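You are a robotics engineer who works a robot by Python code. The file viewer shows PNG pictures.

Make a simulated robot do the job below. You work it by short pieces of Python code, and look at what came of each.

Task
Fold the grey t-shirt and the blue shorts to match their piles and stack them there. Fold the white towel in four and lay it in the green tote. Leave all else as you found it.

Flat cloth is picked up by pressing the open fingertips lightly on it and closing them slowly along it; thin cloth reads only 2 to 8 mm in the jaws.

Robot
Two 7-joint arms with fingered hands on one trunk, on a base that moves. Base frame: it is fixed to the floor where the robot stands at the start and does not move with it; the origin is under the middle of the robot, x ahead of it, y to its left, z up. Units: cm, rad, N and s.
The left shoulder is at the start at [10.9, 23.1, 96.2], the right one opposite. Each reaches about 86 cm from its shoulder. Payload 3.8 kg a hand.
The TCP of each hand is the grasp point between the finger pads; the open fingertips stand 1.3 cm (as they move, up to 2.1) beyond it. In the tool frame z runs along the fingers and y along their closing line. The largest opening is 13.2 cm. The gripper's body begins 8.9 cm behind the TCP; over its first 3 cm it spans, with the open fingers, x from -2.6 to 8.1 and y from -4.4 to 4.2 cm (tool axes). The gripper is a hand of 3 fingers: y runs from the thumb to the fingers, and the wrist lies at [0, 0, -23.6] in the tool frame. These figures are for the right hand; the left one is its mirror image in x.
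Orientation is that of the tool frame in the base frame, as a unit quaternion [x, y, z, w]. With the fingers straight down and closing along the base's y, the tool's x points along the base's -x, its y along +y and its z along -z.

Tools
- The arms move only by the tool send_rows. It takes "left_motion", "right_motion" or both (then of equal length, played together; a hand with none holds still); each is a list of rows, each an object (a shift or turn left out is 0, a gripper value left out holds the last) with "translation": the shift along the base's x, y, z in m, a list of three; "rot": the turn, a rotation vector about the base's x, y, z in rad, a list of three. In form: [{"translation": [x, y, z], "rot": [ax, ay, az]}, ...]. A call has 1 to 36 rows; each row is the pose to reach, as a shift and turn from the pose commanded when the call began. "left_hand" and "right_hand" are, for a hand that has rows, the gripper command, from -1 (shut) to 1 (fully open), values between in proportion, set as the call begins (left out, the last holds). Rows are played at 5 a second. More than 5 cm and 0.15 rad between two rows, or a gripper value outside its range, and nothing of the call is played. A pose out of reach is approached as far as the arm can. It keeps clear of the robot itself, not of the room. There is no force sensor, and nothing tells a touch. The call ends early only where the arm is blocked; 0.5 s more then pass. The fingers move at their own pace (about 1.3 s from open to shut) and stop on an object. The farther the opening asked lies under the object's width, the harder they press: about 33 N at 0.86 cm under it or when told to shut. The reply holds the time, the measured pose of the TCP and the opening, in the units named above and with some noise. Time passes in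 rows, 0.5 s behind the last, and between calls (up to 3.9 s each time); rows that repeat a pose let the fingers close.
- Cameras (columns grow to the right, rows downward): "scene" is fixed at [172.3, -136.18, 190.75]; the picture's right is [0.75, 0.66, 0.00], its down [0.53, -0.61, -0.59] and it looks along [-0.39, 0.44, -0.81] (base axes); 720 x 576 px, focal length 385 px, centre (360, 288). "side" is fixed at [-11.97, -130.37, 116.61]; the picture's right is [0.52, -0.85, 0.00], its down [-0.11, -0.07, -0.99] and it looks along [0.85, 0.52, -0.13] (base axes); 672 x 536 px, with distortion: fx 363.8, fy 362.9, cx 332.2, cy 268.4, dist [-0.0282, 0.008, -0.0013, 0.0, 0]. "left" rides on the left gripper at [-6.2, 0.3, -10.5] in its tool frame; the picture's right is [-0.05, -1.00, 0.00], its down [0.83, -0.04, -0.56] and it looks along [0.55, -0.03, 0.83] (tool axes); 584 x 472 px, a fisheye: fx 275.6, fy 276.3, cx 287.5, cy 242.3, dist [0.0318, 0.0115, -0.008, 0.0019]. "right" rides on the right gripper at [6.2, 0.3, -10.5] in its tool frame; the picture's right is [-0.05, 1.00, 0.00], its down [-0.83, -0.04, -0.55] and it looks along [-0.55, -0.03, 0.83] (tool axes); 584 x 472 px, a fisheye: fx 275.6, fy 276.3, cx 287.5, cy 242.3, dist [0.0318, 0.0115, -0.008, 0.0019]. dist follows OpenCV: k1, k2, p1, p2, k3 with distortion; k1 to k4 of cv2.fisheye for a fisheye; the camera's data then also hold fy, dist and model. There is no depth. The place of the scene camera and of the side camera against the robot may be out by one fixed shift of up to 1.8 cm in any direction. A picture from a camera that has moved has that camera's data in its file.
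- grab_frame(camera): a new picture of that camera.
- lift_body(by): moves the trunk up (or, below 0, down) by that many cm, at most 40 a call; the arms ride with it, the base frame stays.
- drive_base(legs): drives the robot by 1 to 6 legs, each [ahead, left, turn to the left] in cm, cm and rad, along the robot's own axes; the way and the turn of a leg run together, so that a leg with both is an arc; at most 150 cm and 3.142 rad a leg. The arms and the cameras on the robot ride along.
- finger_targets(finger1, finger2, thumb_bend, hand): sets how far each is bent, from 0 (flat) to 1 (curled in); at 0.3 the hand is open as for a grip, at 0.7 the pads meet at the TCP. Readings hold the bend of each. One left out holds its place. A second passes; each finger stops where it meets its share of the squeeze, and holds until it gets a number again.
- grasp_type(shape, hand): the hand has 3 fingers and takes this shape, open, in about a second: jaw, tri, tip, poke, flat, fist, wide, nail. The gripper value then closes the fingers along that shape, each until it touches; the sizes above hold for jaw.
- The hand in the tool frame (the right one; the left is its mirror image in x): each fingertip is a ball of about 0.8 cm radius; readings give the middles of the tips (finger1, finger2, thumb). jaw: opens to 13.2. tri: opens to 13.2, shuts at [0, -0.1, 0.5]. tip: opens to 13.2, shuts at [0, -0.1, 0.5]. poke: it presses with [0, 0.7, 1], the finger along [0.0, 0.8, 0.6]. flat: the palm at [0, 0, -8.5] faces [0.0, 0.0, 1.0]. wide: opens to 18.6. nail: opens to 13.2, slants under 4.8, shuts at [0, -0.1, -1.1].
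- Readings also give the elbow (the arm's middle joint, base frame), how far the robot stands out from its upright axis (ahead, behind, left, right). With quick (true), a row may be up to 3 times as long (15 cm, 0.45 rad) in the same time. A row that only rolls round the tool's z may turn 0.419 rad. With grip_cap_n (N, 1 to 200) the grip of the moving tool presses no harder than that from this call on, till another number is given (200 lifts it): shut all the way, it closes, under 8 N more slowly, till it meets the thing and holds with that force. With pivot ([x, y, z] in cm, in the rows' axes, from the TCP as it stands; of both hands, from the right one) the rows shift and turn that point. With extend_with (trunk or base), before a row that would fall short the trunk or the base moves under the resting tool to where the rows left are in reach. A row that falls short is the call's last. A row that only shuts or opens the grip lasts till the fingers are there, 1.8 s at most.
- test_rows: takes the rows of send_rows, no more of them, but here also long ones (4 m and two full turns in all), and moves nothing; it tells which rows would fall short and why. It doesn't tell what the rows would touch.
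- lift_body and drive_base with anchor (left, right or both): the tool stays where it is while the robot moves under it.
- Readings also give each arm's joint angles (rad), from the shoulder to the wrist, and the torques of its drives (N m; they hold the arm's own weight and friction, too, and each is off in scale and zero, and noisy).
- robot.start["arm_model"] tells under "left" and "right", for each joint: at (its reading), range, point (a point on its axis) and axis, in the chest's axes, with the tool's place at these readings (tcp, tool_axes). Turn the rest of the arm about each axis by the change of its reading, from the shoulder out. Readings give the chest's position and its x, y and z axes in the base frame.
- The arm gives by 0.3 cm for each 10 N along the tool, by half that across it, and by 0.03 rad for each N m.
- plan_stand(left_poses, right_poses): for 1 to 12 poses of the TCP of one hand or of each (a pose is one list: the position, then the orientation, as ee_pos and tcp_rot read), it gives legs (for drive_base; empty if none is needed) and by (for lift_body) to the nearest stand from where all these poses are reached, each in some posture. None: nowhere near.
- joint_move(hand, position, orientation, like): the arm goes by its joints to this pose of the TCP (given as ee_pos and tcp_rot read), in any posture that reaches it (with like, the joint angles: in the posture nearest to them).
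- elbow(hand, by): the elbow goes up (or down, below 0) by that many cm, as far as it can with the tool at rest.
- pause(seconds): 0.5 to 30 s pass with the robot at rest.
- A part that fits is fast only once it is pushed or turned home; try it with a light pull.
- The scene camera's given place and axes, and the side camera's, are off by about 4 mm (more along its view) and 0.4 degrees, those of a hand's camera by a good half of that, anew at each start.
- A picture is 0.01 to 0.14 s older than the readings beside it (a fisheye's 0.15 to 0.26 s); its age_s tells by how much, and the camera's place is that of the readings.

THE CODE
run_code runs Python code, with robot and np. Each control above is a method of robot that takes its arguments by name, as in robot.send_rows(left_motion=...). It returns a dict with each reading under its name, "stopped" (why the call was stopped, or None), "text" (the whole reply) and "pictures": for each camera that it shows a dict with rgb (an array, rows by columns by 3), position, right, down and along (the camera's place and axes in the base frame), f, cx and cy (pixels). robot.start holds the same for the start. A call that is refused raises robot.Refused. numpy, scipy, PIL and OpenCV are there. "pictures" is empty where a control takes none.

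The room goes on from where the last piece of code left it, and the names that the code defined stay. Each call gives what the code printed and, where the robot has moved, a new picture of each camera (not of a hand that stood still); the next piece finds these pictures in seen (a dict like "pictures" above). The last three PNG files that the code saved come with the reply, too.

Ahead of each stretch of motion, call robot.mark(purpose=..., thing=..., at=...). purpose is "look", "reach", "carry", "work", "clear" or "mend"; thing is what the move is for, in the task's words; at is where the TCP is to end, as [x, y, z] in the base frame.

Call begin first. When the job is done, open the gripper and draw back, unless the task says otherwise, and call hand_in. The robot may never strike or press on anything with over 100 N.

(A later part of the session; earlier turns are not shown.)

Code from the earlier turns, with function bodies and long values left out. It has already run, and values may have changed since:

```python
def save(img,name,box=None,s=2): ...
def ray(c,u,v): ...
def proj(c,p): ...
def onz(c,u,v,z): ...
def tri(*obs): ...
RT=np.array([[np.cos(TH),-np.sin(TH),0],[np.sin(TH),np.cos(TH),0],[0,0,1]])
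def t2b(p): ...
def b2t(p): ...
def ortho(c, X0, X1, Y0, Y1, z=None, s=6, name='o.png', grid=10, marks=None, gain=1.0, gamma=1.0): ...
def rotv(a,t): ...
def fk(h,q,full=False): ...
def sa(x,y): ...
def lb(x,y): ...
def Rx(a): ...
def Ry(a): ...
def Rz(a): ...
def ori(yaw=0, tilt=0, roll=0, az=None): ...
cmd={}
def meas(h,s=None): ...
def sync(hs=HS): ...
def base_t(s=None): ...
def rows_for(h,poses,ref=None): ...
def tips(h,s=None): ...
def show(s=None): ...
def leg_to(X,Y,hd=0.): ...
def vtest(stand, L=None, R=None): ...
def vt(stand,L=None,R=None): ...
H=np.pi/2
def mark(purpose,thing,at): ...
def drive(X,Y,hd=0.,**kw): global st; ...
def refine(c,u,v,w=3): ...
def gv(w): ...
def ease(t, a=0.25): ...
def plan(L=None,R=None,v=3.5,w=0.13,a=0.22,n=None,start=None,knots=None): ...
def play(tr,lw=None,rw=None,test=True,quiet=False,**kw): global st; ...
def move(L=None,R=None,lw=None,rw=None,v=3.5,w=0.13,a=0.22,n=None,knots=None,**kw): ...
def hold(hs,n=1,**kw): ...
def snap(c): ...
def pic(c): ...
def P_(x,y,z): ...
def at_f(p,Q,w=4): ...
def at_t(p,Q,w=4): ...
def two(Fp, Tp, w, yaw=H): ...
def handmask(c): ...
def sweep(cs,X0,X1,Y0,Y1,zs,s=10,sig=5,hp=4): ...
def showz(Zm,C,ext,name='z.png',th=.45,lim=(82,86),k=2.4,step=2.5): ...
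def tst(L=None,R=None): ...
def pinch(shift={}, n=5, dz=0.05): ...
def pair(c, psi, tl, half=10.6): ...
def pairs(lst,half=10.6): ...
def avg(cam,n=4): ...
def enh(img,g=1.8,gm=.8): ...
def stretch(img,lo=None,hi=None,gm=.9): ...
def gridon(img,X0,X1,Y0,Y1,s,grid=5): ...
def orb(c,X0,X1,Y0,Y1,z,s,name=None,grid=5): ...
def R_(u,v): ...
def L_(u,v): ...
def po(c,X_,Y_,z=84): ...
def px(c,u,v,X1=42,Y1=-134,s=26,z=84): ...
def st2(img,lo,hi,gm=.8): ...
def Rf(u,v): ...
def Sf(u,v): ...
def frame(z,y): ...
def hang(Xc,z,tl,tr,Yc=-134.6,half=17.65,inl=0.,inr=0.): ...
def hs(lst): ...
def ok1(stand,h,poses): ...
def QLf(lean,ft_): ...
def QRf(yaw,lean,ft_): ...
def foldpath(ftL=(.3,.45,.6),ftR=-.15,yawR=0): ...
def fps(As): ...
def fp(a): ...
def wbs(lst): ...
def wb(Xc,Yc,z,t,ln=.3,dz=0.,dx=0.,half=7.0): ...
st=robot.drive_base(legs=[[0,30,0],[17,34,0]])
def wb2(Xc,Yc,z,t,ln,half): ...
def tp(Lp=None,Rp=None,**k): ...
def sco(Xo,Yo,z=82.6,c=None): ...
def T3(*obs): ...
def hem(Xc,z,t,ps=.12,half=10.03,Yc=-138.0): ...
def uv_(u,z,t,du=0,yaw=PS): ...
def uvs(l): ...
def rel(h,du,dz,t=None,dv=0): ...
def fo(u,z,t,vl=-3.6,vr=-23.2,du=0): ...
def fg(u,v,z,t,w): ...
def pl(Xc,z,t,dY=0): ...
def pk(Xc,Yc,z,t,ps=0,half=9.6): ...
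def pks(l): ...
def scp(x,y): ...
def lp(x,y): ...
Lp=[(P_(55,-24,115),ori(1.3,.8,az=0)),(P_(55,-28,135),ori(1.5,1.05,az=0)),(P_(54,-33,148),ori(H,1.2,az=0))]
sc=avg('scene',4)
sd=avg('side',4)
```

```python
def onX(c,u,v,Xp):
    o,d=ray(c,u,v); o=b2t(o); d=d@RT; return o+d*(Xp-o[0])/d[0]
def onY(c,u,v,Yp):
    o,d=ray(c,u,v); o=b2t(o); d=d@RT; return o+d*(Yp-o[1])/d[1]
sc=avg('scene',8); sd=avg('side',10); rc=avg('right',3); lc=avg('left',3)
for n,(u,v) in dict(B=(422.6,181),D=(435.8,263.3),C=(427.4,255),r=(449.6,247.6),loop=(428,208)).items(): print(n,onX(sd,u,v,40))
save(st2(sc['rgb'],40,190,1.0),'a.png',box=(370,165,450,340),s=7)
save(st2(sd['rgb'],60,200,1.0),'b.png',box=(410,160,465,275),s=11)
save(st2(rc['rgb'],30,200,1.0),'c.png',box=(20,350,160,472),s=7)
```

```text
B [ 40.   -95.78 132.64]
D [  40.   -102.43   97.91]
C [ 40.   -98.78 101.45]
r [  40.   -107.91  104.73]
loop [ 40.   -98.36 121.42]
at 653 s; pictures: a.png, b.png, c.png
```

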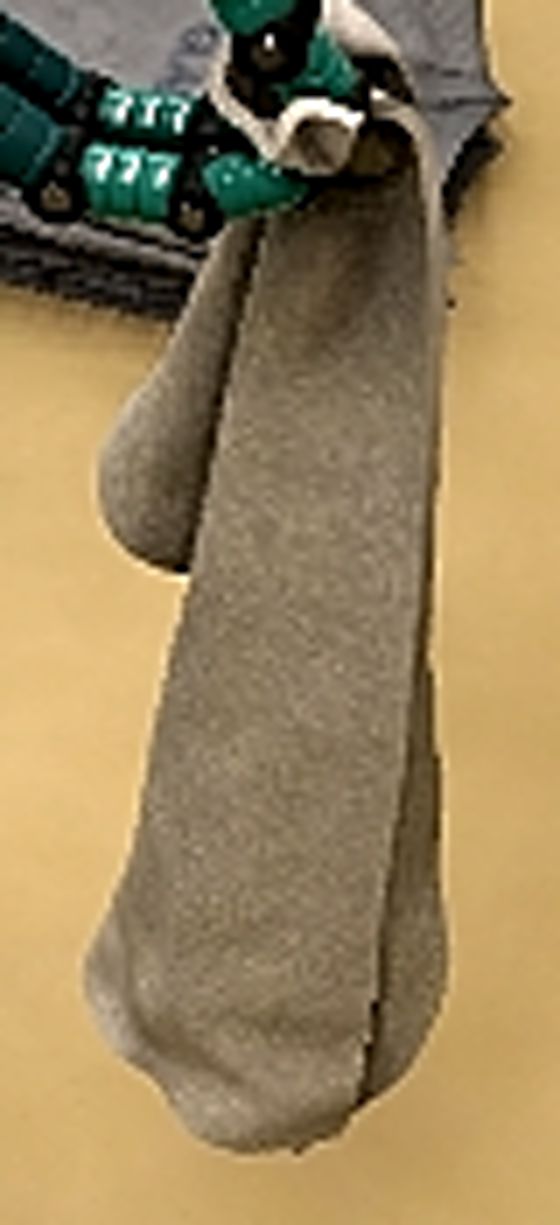

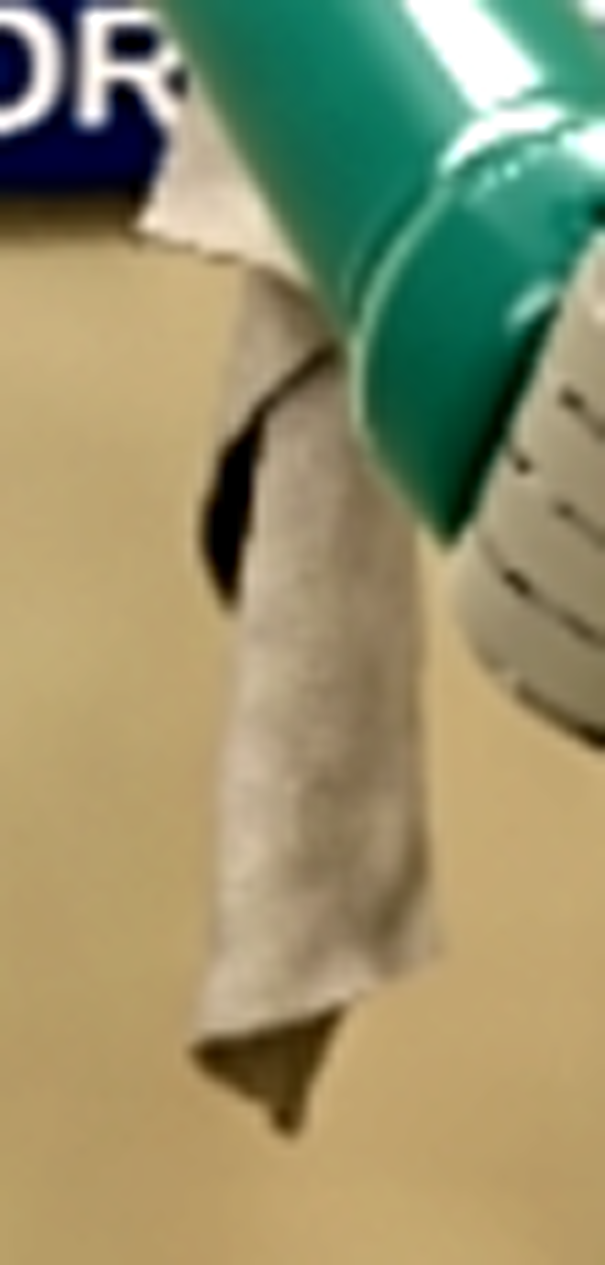

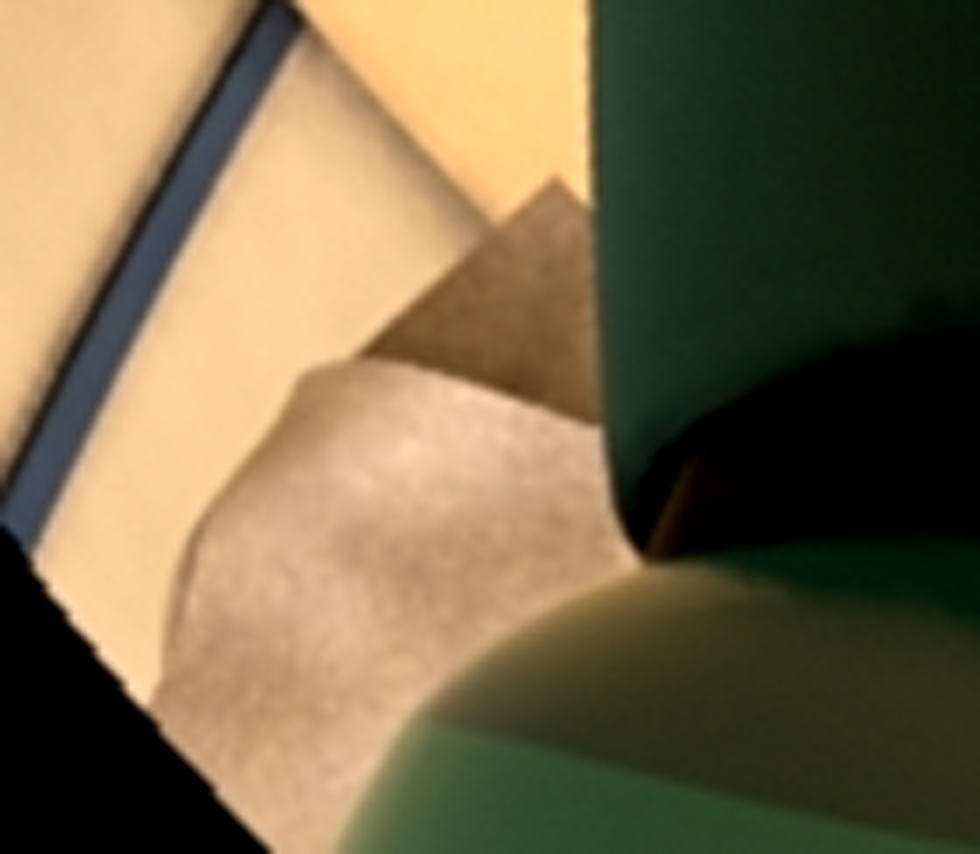

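```python
print('D',T3((sd,435.8,263.3),(rc,99,375)))
pD=T3((sd,435.8,263.3),(rc,99,375))[0]; print(proj(sc,t2b(pD)))
for q in [(421,323),(423,312),(420,326)]:
    print('C',q,T3((sd,449.8,246.5),(sc,*q)), T3((rc,63.3,403.3),(sc,*q)),T3((rc,46,426),(sc,*q)))
print('loop',T3((sd,427.4,255),(sc,385,305)))
for z in (104,105,106,107): print(z,b2t(onz(sc,421,323,z)),proj(sd,onz(sc,421,323,z)),proj(rc,onz(sc,421,323,z)))
for (u,v,z) in [(382,304,103),(392,320,103.5),(400,327,104),(412,329,104.5),(421,323,105),(433,305,108),(384,233,128)]: print((u,v),b2t(onz(sc,u,v,z)))
```

```text
D (array([  44.36, -103.15,   97.2 ]), array([0.21, 0.21]))
[410.35 329.67]
C (421, 323) (array([  46.4 , -107.56,  105.72]), array([1.83, 1.83])) (array([  46.93, -104.86,  104.3 ]), array([0.32, 0.32])) (array([  46.63, -107.2 ,  108.87]), array([0.21, 0.21]))
C (423, 312) (array([  45.96, -106.34,  106.55]), array([3.2, 3.2])) (array([  47.43, -102.77,  104.52]), array([1.56, 1.56])) (array([  47.13, -105.24,  109.19]), array([0.96, 0.96]))
C (420, 326) (array([  46.42, -107.9 ,  105.5 ]), array([1.44, 1.44])) (array([  46.69, -105.52,  104.29]), array([0., 0.])) (array([  46.4 , -107.81,  108.81]), array([0.5, 0.5]))
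loop (array([ 36.07, -99.02, 101.36]), array([0.87, 0.87]))
104 [  46.75 -104.37  104.  ] [438.52 248.01] [ 67.85 405.06]
105 [  46.75 -104.99  105.  ] [440.04 245.78] [ 63.15 408.74]
106 [  46.75 -105.62  106.  ] [441.56 243.55] [ 58.31 412.53]
107 [  46.75 -106.24  107.  ] [443.09 241.31] [ 53.33 416.43]
(382, 304) [  35.32 -101.04  103.  ]
(392, 320) [  39.26 -105.45  103.5 ]
(400, 327) [  41.81 -107.18  104.  ]
(412, 329) [  44.92 -107.13  104.5 ]
(421, 323) [  46.75 -104.99  105.  ]
(433, 305) [  48.57 -100.68  108.  ]
(384, 233) [ 33.97 -98.83 128.  ]
at 653 s; pictures: none, as the robot has not moved
```

```python
Q0=cmd['left'][1]
def QRs(az,lean): return Rz(az)@ori(H,lean,az=H)   # right hand pointing to +Y (turned by az), thumb far
for rot in (-1.3,-1.5,-1.7):
  for pos in ((17,-119,141),(20,-122,141)):
    Lp=[(P_(29,-111,145),Rz(rot/2)@Q0),(P_(*pos),Rz(rot)@Q0)]
    Rp=[(P_(15,-140,102),QRs(0,.6)),(P_(pos[0]-1,pos[1]-16,100),QRs(.1,1.25))]
    print(rot,pos,tp(Lp,Rp))
```

```text
-1.3 (17, -119, 141) (13, 'every row is in reach')
-1.3 (20, -122, 141) (13, 'every row is in reach')
-1.5 (17, -119, 141) (15, 'every row is in reach')
-1.5 (20, -122, 141) (15, 'every row is in reach')
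-1.7 (17, -119, 141) (17, 'every row is in reach')
-1.7 (20, -122, 141) (17, 'every row is in reach')
at 653 s; pictures: scene, side
```

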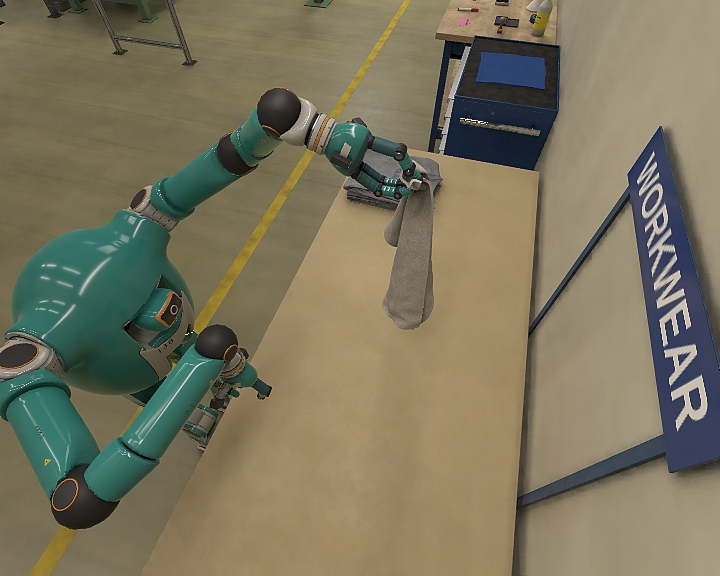

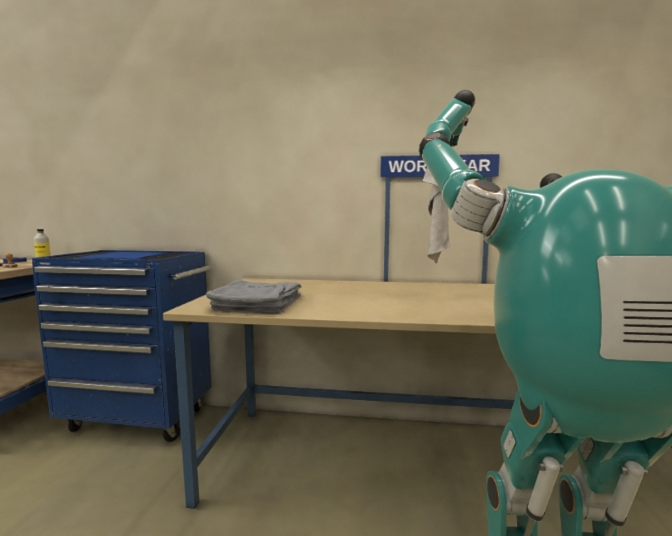

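```python
rot=-1.75
Lp=[(P_(29,-111,145),Rz(rot/2)@Q0),(P_(19,-120,141),Rz(rot)@Q0)]
Rp=[(P_(15,-139,102),QRs(0,.6)),(P_(18,-137,100),QRs(.1,1.25))]
print(tp(Lp,Rp))
mark('reach','white towel',(17,-124,100))
move(L=Lp,R=Rp,v=2.2,w=.1,a=.3,rw=3.5)
sc=avg('scene',2); rc=avg('right',2)
save(st2(sc['rgb'],30,200,1.0),'a.png',box=(220,170,400,440),s=4)
save(st2(rc['rgb'],20,220,1.0),'c.png',s=2)
```

```text
(18, 'every row is in reach')
t 658.9 stopped None base [ -31.16 -124.13    0.03] chest z 116.74
  left p [  18.84 -120.14  141.08] err [-0.16 -0.14  0.08] rerr 0.005 w 0.02 tipz [140.06 139.89 141.54] 
     q [ 1.92  0.74 -0.45  0.9  -0.92  1.65 -0.7 ] tau [16.9   4.24  3.97  1.91  0.61 -0.78 -0.15] elb [  2.15 -91.78 128.25]
  right p [  18.07 -137.01   99.93] err [ 0.07 -0.01 -0.07] rerr 0.006 w 3.48 tipz [ 98.6  100.91  99.84] 
     q [ 0.83  0.94 -0.39  1.51  2.23 -1.31 -2.81] tau [10.83  8.47  6.86  3.96  0.74  0.32 -0.02] elb [  -7.23 -169.8   102.67]
at 660 s; pictures: scene, right, left, side, a.png, c.png
```

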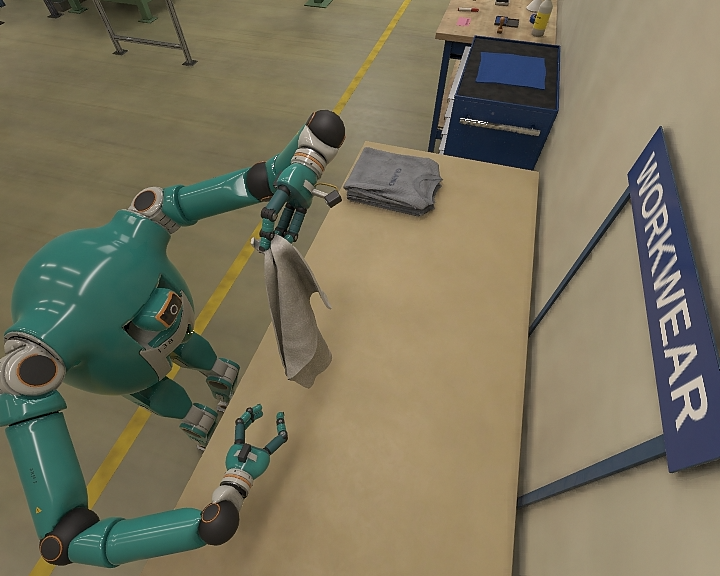

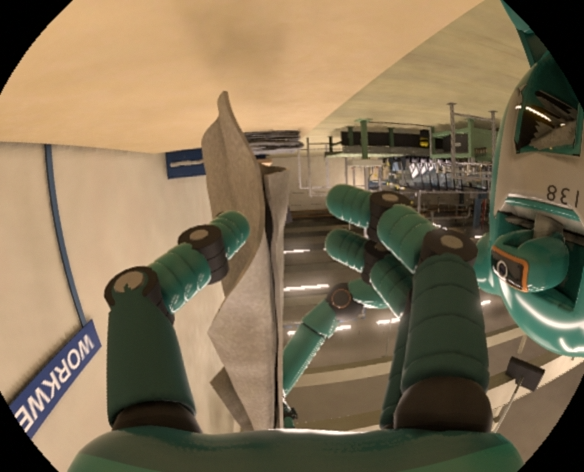

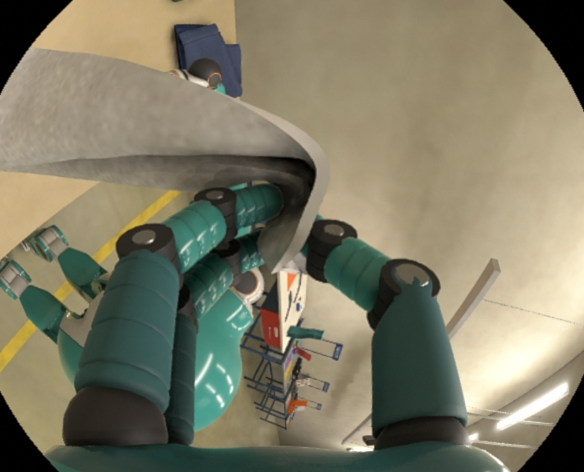

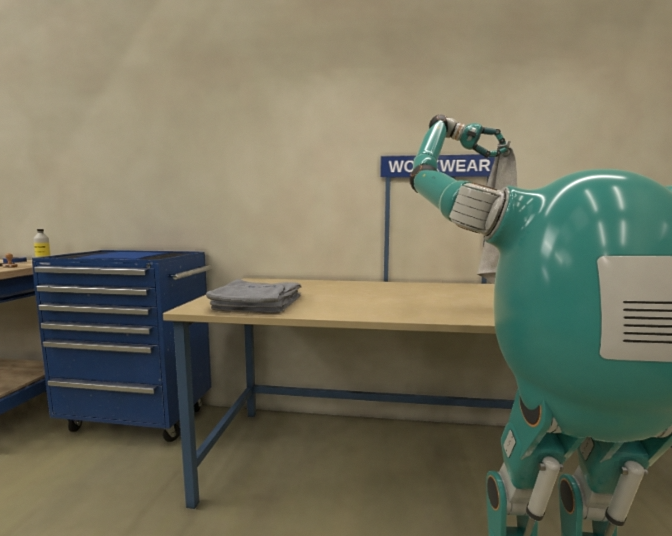

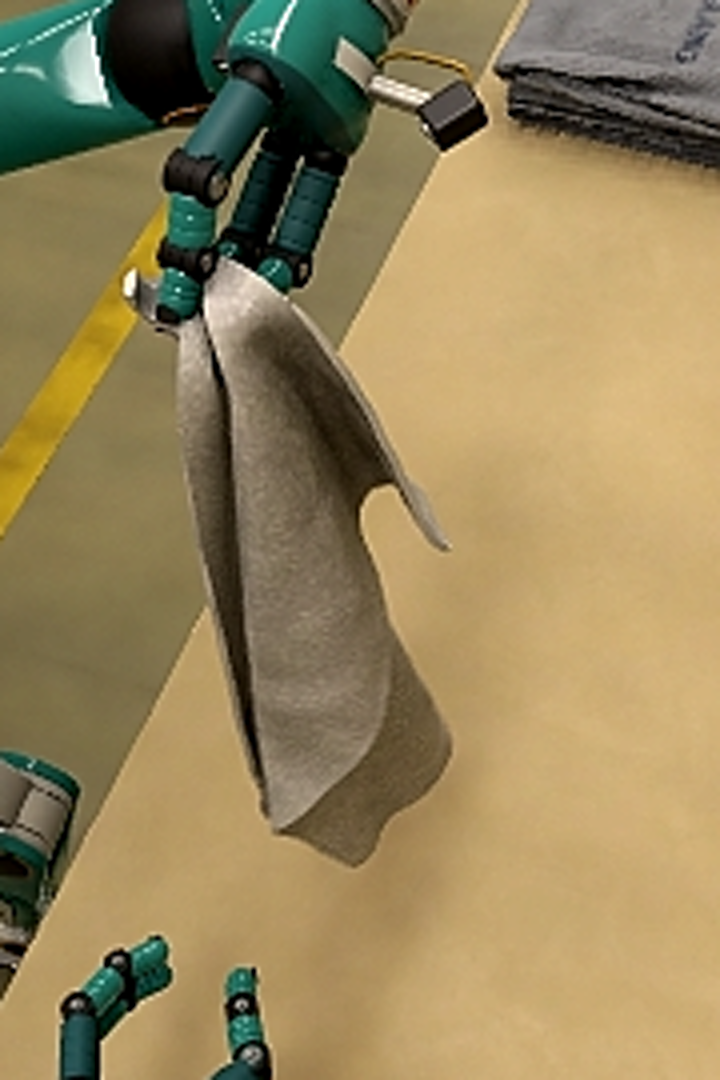

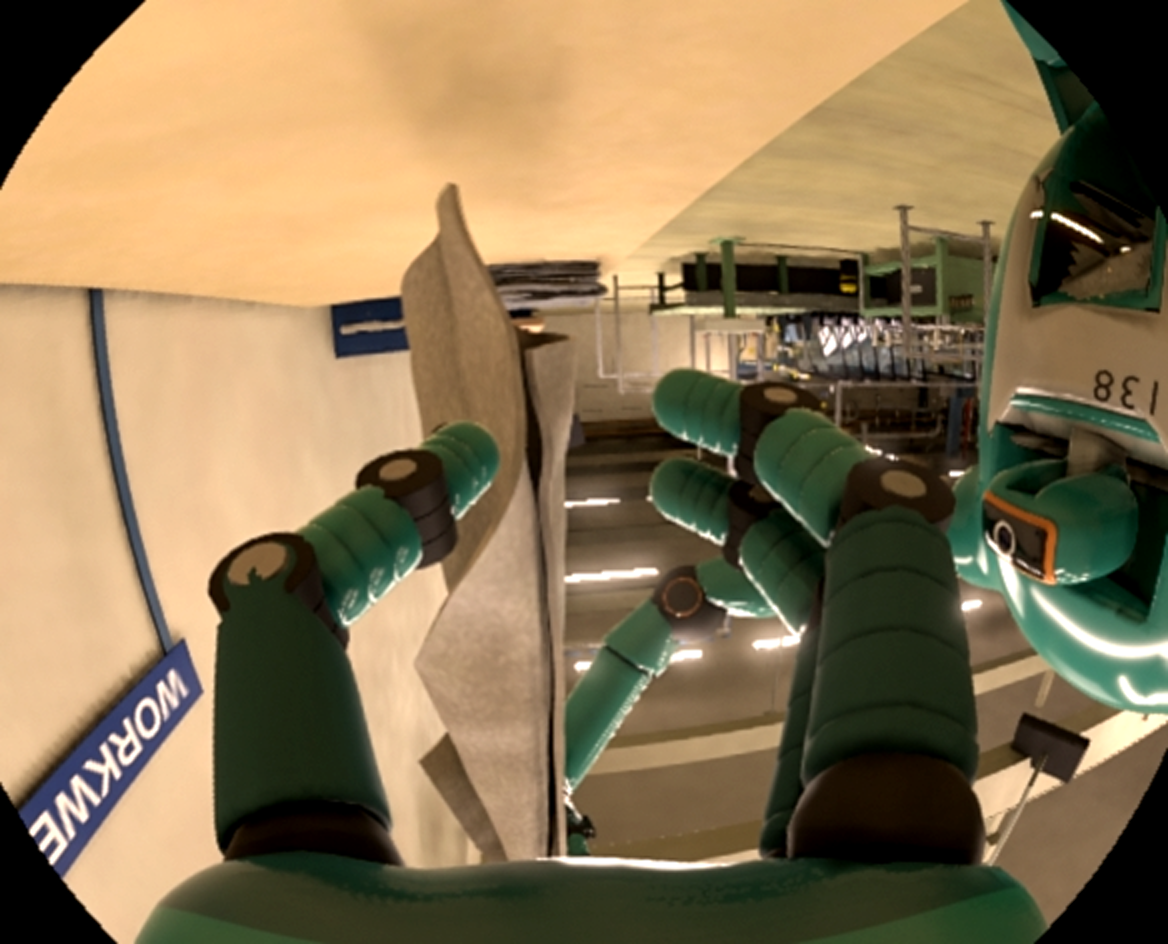

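```python
sc=avg('scene',8); rc=avg('right',4); lc=avg('left',3); sd=avg('side',6)
save(st2(sc['rgb'],40,170,1.0),'a.png',box=(270,270,345,395),s=10)
save(st2(rc['rgb'],30,200,1.0)[::-1,::-1],'c.png',box=(584-310,472-440,584-190,472-80),s=4)
save(st2(sd['rgb'],60,200,1.0),'b.png',box=(465,130,530,290),s=8)
print('B',T3((sc,332,307),(rc,210.5,381)))
print('D',T3((sc,309,386.5),(rc,225,92)))
print('C',T3((sc,287,375.5),(rc,262,174)))
print('pleat',T3((sc,288.7,378),(rc,262,225)))
```

```text
B (array([  28.74, -119.1 ,  124.94]), array([0.02, 0.02]))
D (array([  21.92, -124.55,   90.18]), array([0.05, 0.05]))
C (array([  18.28, -126.18,   97.91]), array([0.88, 0.88]))
pleat (array([  19.26, -127.83,  101.56]), array([0.09, 0.09]))
at 661 s; pictures: a.png, c.png, b.png
```

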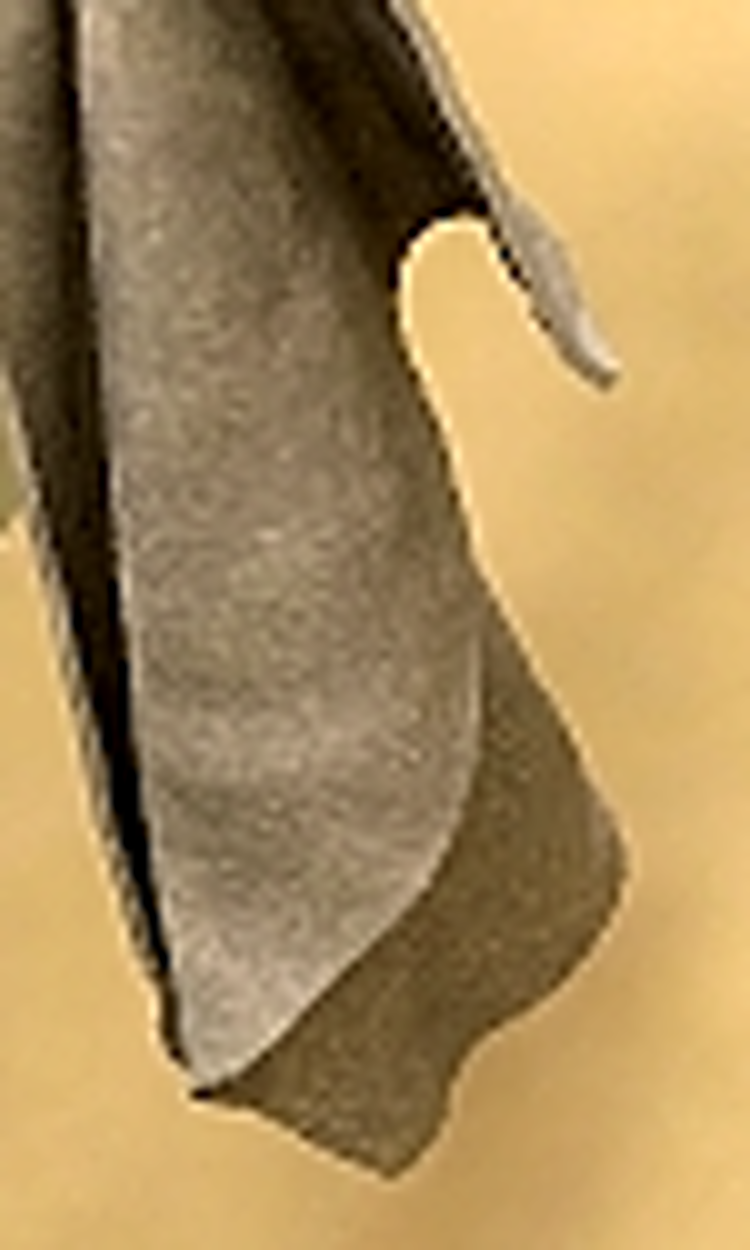

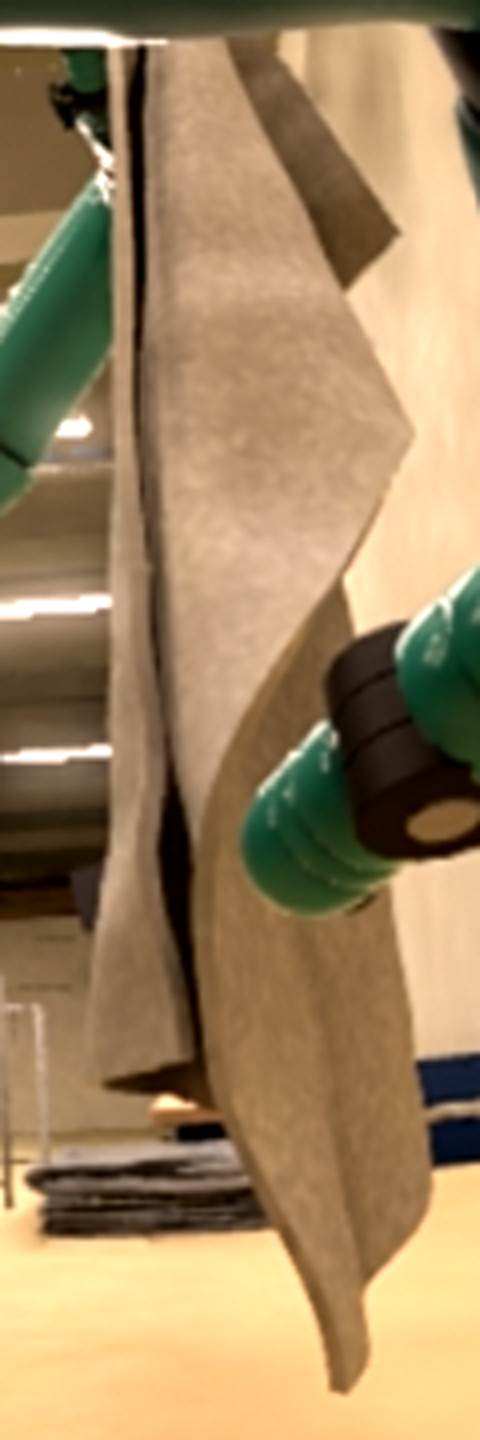

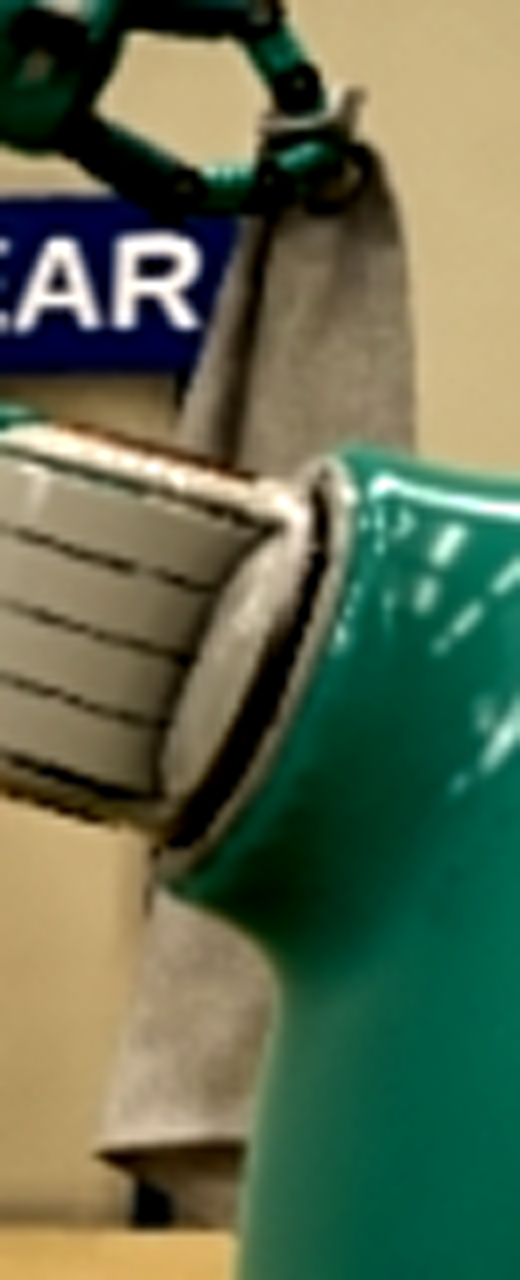

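```python
Qd=QRs(.03,1.45)
Rp=[(P_(21.4,-131,94.2),QRs(.05,1.42)),(P_(21.6,-123.5,93.3),Qd)]
print(tp(None,Rp))
mark('reach','white towel',Rp[-1][0])
move(R=Rp,v=2.2,rw=3.8)
sc=avg('scene',2); rc=avg('right',2)
save(st2(sc['rgb'],30,200,1.0),'a.png',box=(250,320,360,440),s=7)
save(st2(rc['rgb'],20,220,1.0),'c.png',box=(150,100,450,400),s=3)
```

```text
(7, 'every row is in reach')
t 663.3 stopped None base [ -31.16 -124.13    0.03] chest z 116.67
  left p [  18.86 -120.14  141.07] err [-0.14 -0.14  0.07] rerr 0.005 w 0.02 tipz [140.05 139.88 141.53] 
     q [ 1.93  0.74 -0.45  0.9  -0.92  1.65 -0.69] tau [17.38  4.39  4.26  1.69  0.66 -0.71 -0.21] elb [  2.01 -91.65 128.27]
  right p [  21.72 -123.45   93.35] err [0.12 0.05 0.05] rerr 0.005 w 3.8 tipz [92.09 94.49 93.3 ] 
     q [ 0.85  0.52 -0.42  1.28  2.08 -1.16 -2.97] tau [12.59  5.61  5.49  5.66  0.67  0.27 -0.06] elb [  -5.08 -158.83   95.23]
at 663 s; pictures: scene, right, side, a.png, c.png
```

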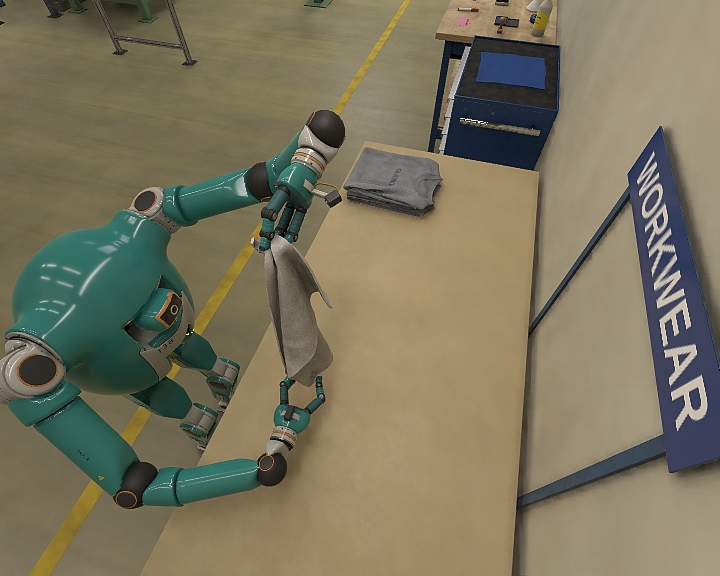

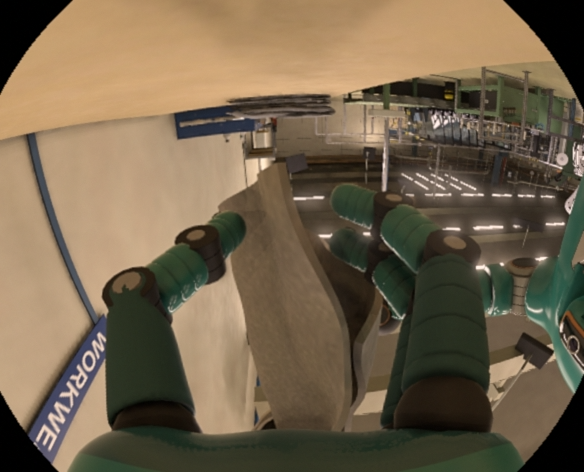

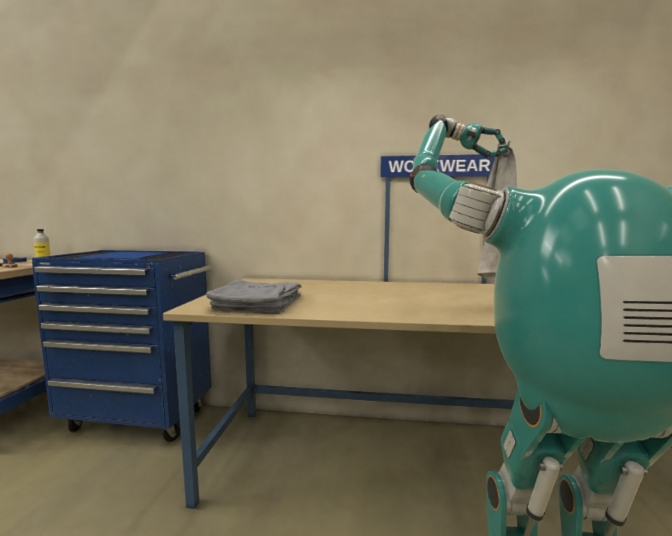

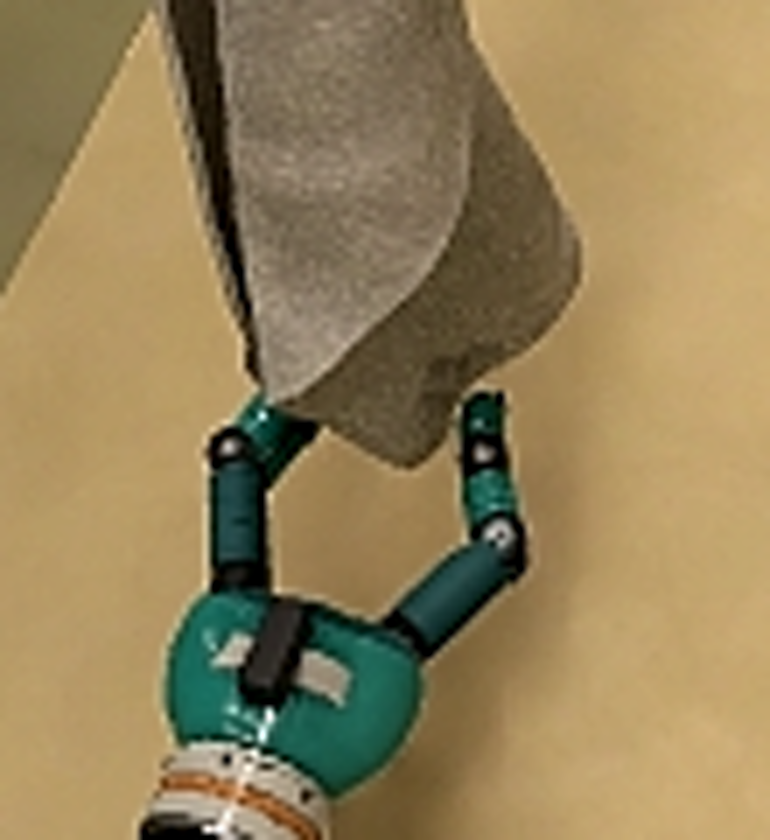

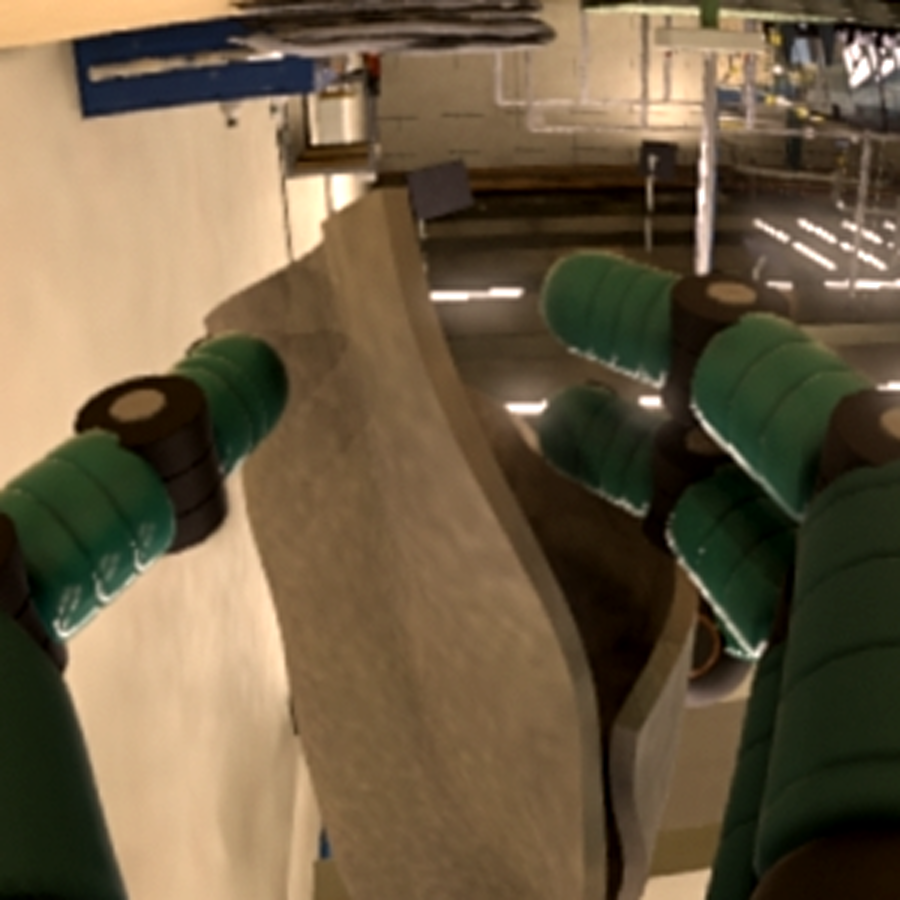

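```python
mark('work','white towel',(22,-128,142))
hold(['right'],1,grip_cap_n=25,rw=0,quiet=True)
print(st['right_width'])
def QRl(az,lean,yaw): return Rz(az)@Rx(lean)@ori(yaw,0)
def QLl(az,lean,yaw): return Rz(az)@Rx(-lean)@ori(yaw,0)
Rp=[(P_(18,-131,103),QRl(-.05,1.35,.9)),(P_(16,-134,118),QRl(-.2,1.3,-.1)),(P_(22,-128,142),QRl(-.37,1.19,-H))]
Lp=[(P_(26,-113,135),QLl(-.1,1.2,.2)),(P_(30,-107,124),QLl(0,1.2,.7)),(P_(26,-110,108),QLl(0,1.2,H))]
print(tp(Lp,Rp))
c0=pic('right'); save(st2(c0['rgb'],20,220,1.0),'c.png',box=(150,100,450,400),s=3)
```

```text
0.02
(33, 'right hand would fall short: row 30, 31, 32, 33 (row 30: joint 7 at its end (1 is at the shoulder); short by 0.5 cm and 2.182 rad; another posture of the arm reaches the last pose; with extend_with the robot looks for a place from which the rows are in reach)')
at 666 s; pictures: scene, right, side, c.png
```

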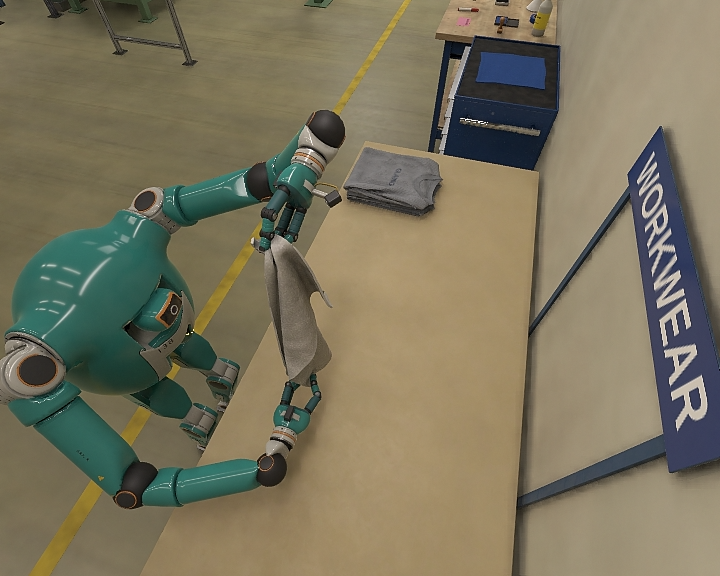

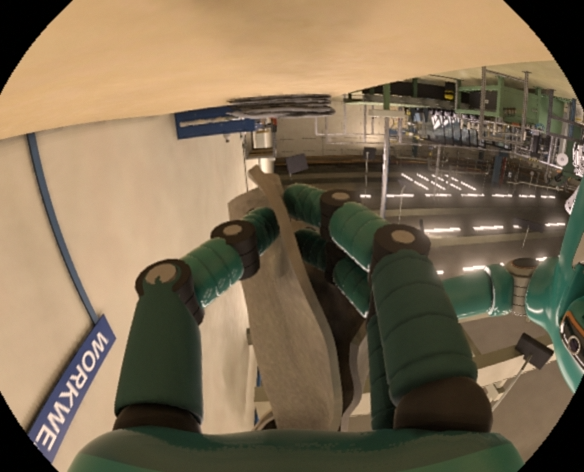

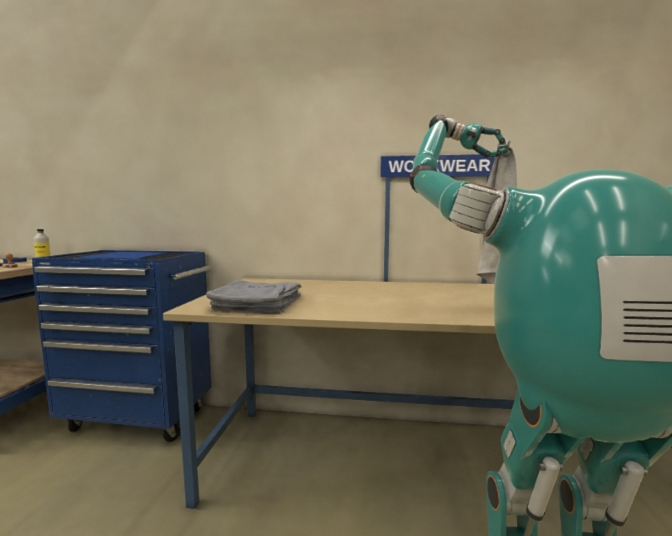

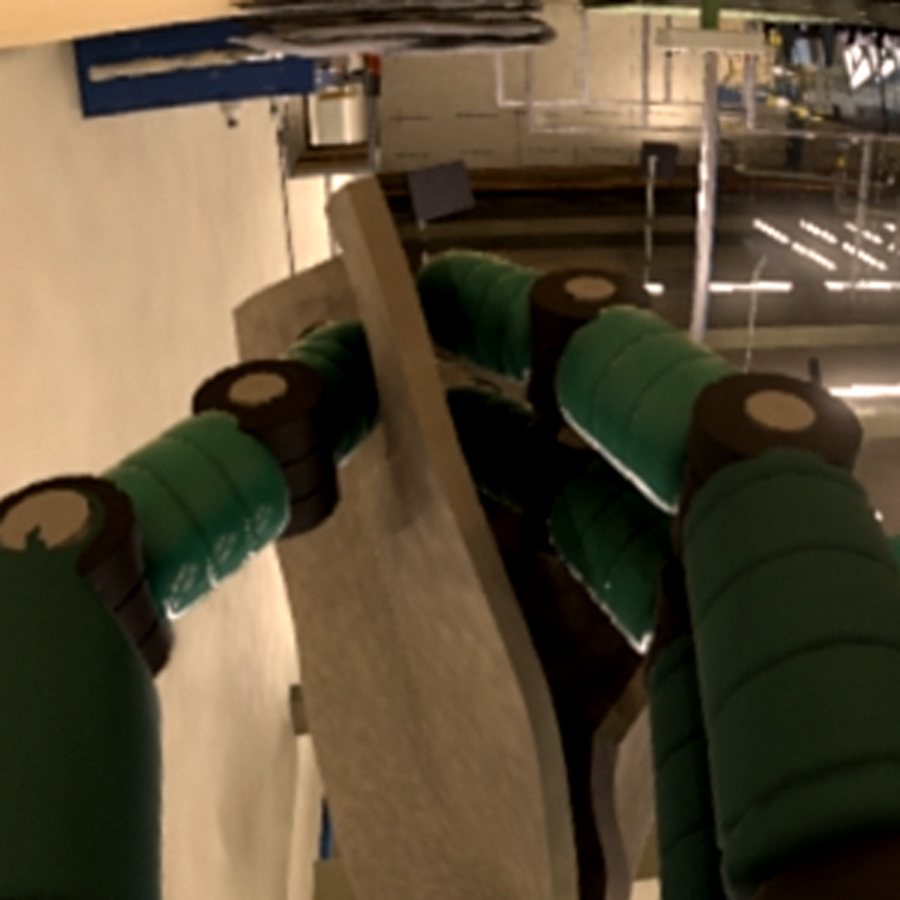

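```python
Rp=[(P_(18,-131,103),QRl(-.05,1.35,.9)),(P_(16,-134,118),QRl(-.2,1.3,-.1)),(P_(20,-131,134),QRl(-.3,1.22,-1.1))]
Lp=[(P_(26,-113,135),QLl(-.1,1.2,.2)),(P_(30,-107,124),QLl(0,1.2,.7)),(P_(28,-108,114),QLl(0,1.2,1.3))]
r=tp(Lp,Rp); print(r); assert 'every row' in r[1]
move(L=Lp,R=Rp,w=.14,quiet=True)
Rp=[(P_(22,-128,142),QRl(-.37,1.19,-H))]; Lp=[(P_(25,-112,107),QLl(0,1.2,H))]
r=tp(Lp,Rp); print(r)
if 'every row' in r[1]: move(L=Lp,R=Rp)
sc=avg('scene',2); save(st2(sc['rgb'],30,200,1.0),'a.png',box=(220,200,420,460),s=4)
```

```text
(28, 'every row is in reach')
(5, 'every row is in reach')
t 674.5 stopped None base [ -31.16 -124.13    0.03] chest z 116.57
  left p [  24.93 -112.1   106.93] err [-0.07 -0.1  -0.07] rerr 0.004 w 0.02 tipz [105.7  107.82 106.81] 
     q [ 1.21  0.92 -0.62  1.26 -0.84  1.28  0.38] tau [16.44  7.75  6.58  1.7   0.85 -0.25 -0.08] elb [ -2.98 -80.87 109.38]
  right p [  22.06 -127.93  142.01] err [0.06 0.07 0.01] rerr 0.006 w 0.02 tipz [142.96 140.66 141.81] 
     q [ 2.14  1.2  -1.11  1.4   2.34 -0.99  1.25] tau [12.08  2.01  6.97 -0.14  0.07  1.03  0.03] elb [  -3.67 -165.19  134.21]
at 675 s; pictures: scene, right, left, side, a.png
```

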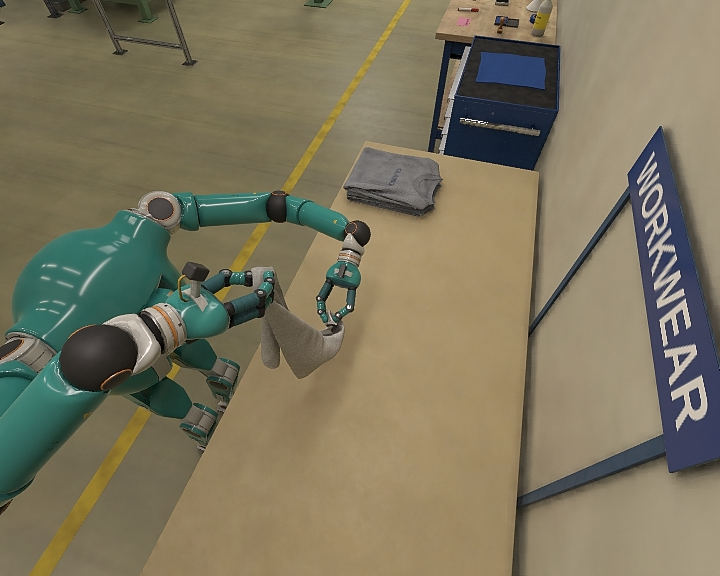

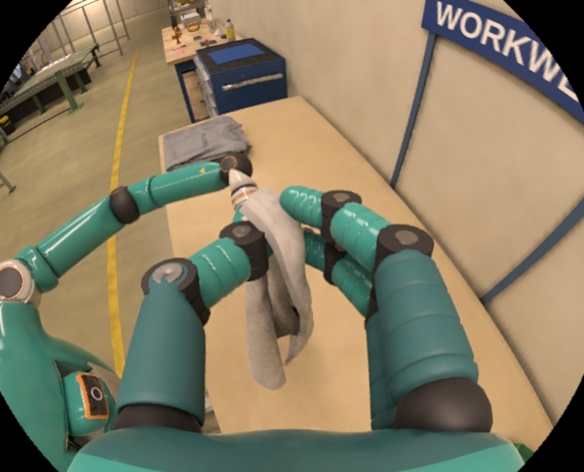

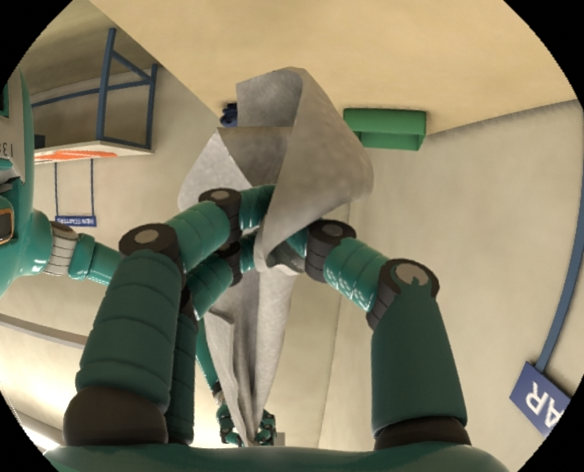

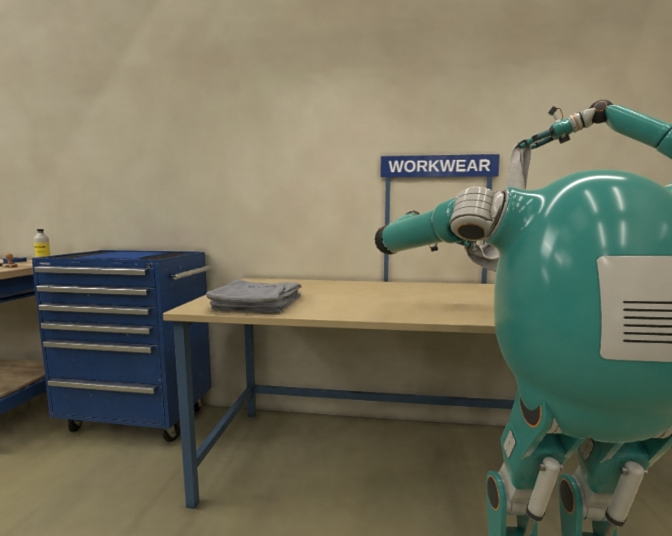

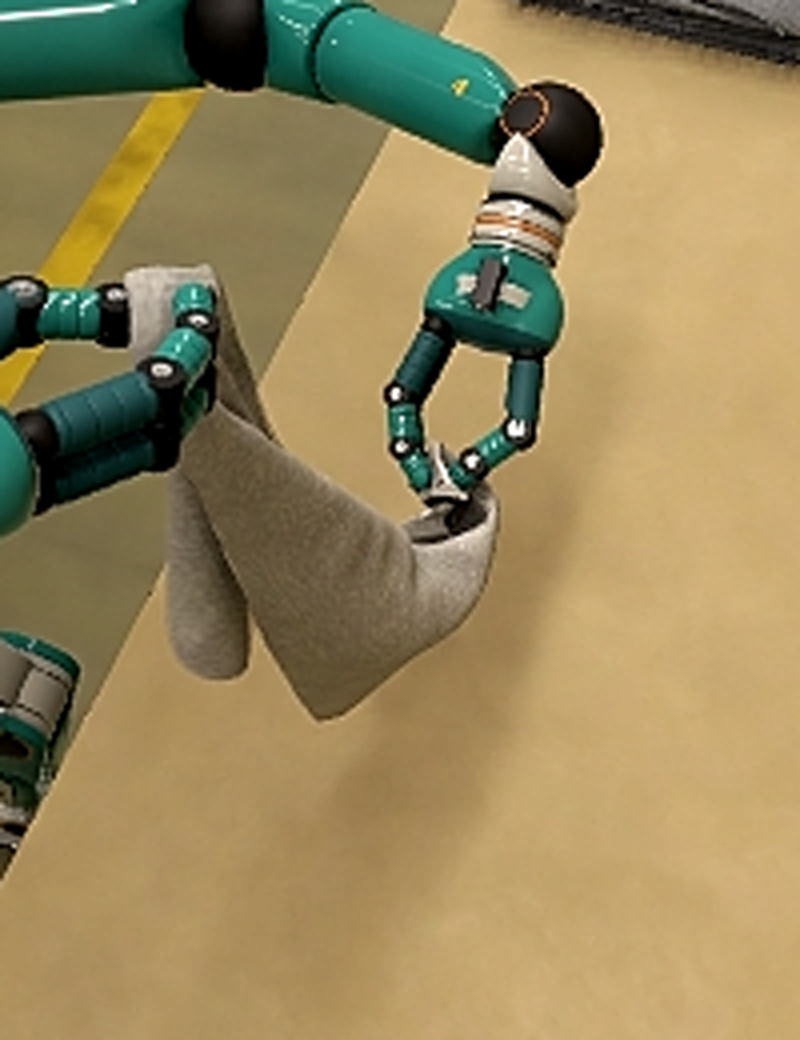

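```python
mark('clear','white towel',(24,-108,107))
move(L=[(P_(24,-108,107),cmd['left'][1])],lw=4,n=5)
sc=avg('scene',2); lc=avg('left',2)
save(st2(sc['rgb'],30,200,1.0),'a.png',box=(220,240,380,430),s=5.5)
save(st2(lc['rgb'],20,220,1.0)[::-1,::-1],'c.png',s=2)
```

```text
t 676.6 stopped None base [ -31.16 -124.13    0.03] chest z 116.57
  left p [  23.8  -108.09  106.98] err [-0.2  -0.09 -0.02] rerr 0.004 w 4.03 tipz [105.64 107.86 106.88] 
     q [ 1.16  0.99 -0.59  1.26 -0.8   1.35  0.34] tau [15.28  7.94  6.53  2.05  0.82 -0.19 -0.12] elb [ -4.42 -78.74 109.73]
  right p [  22.05 -127.92  141.97] err [ 0.05  0.08 -0.03] rerr 0.006 w 0.02 tipz [142.92 140.62 141.77] 
     q [ 2.14  1.2  -1.11  1.4   2.34 -0.99  1.24] tau [12.39  1.89  7.25 -0.21  0.14  1.01 -0.03] elb [  -3.67 -165.6   134.15]
at 678 s; pictures: scene, left, side, a.png, c.png
```

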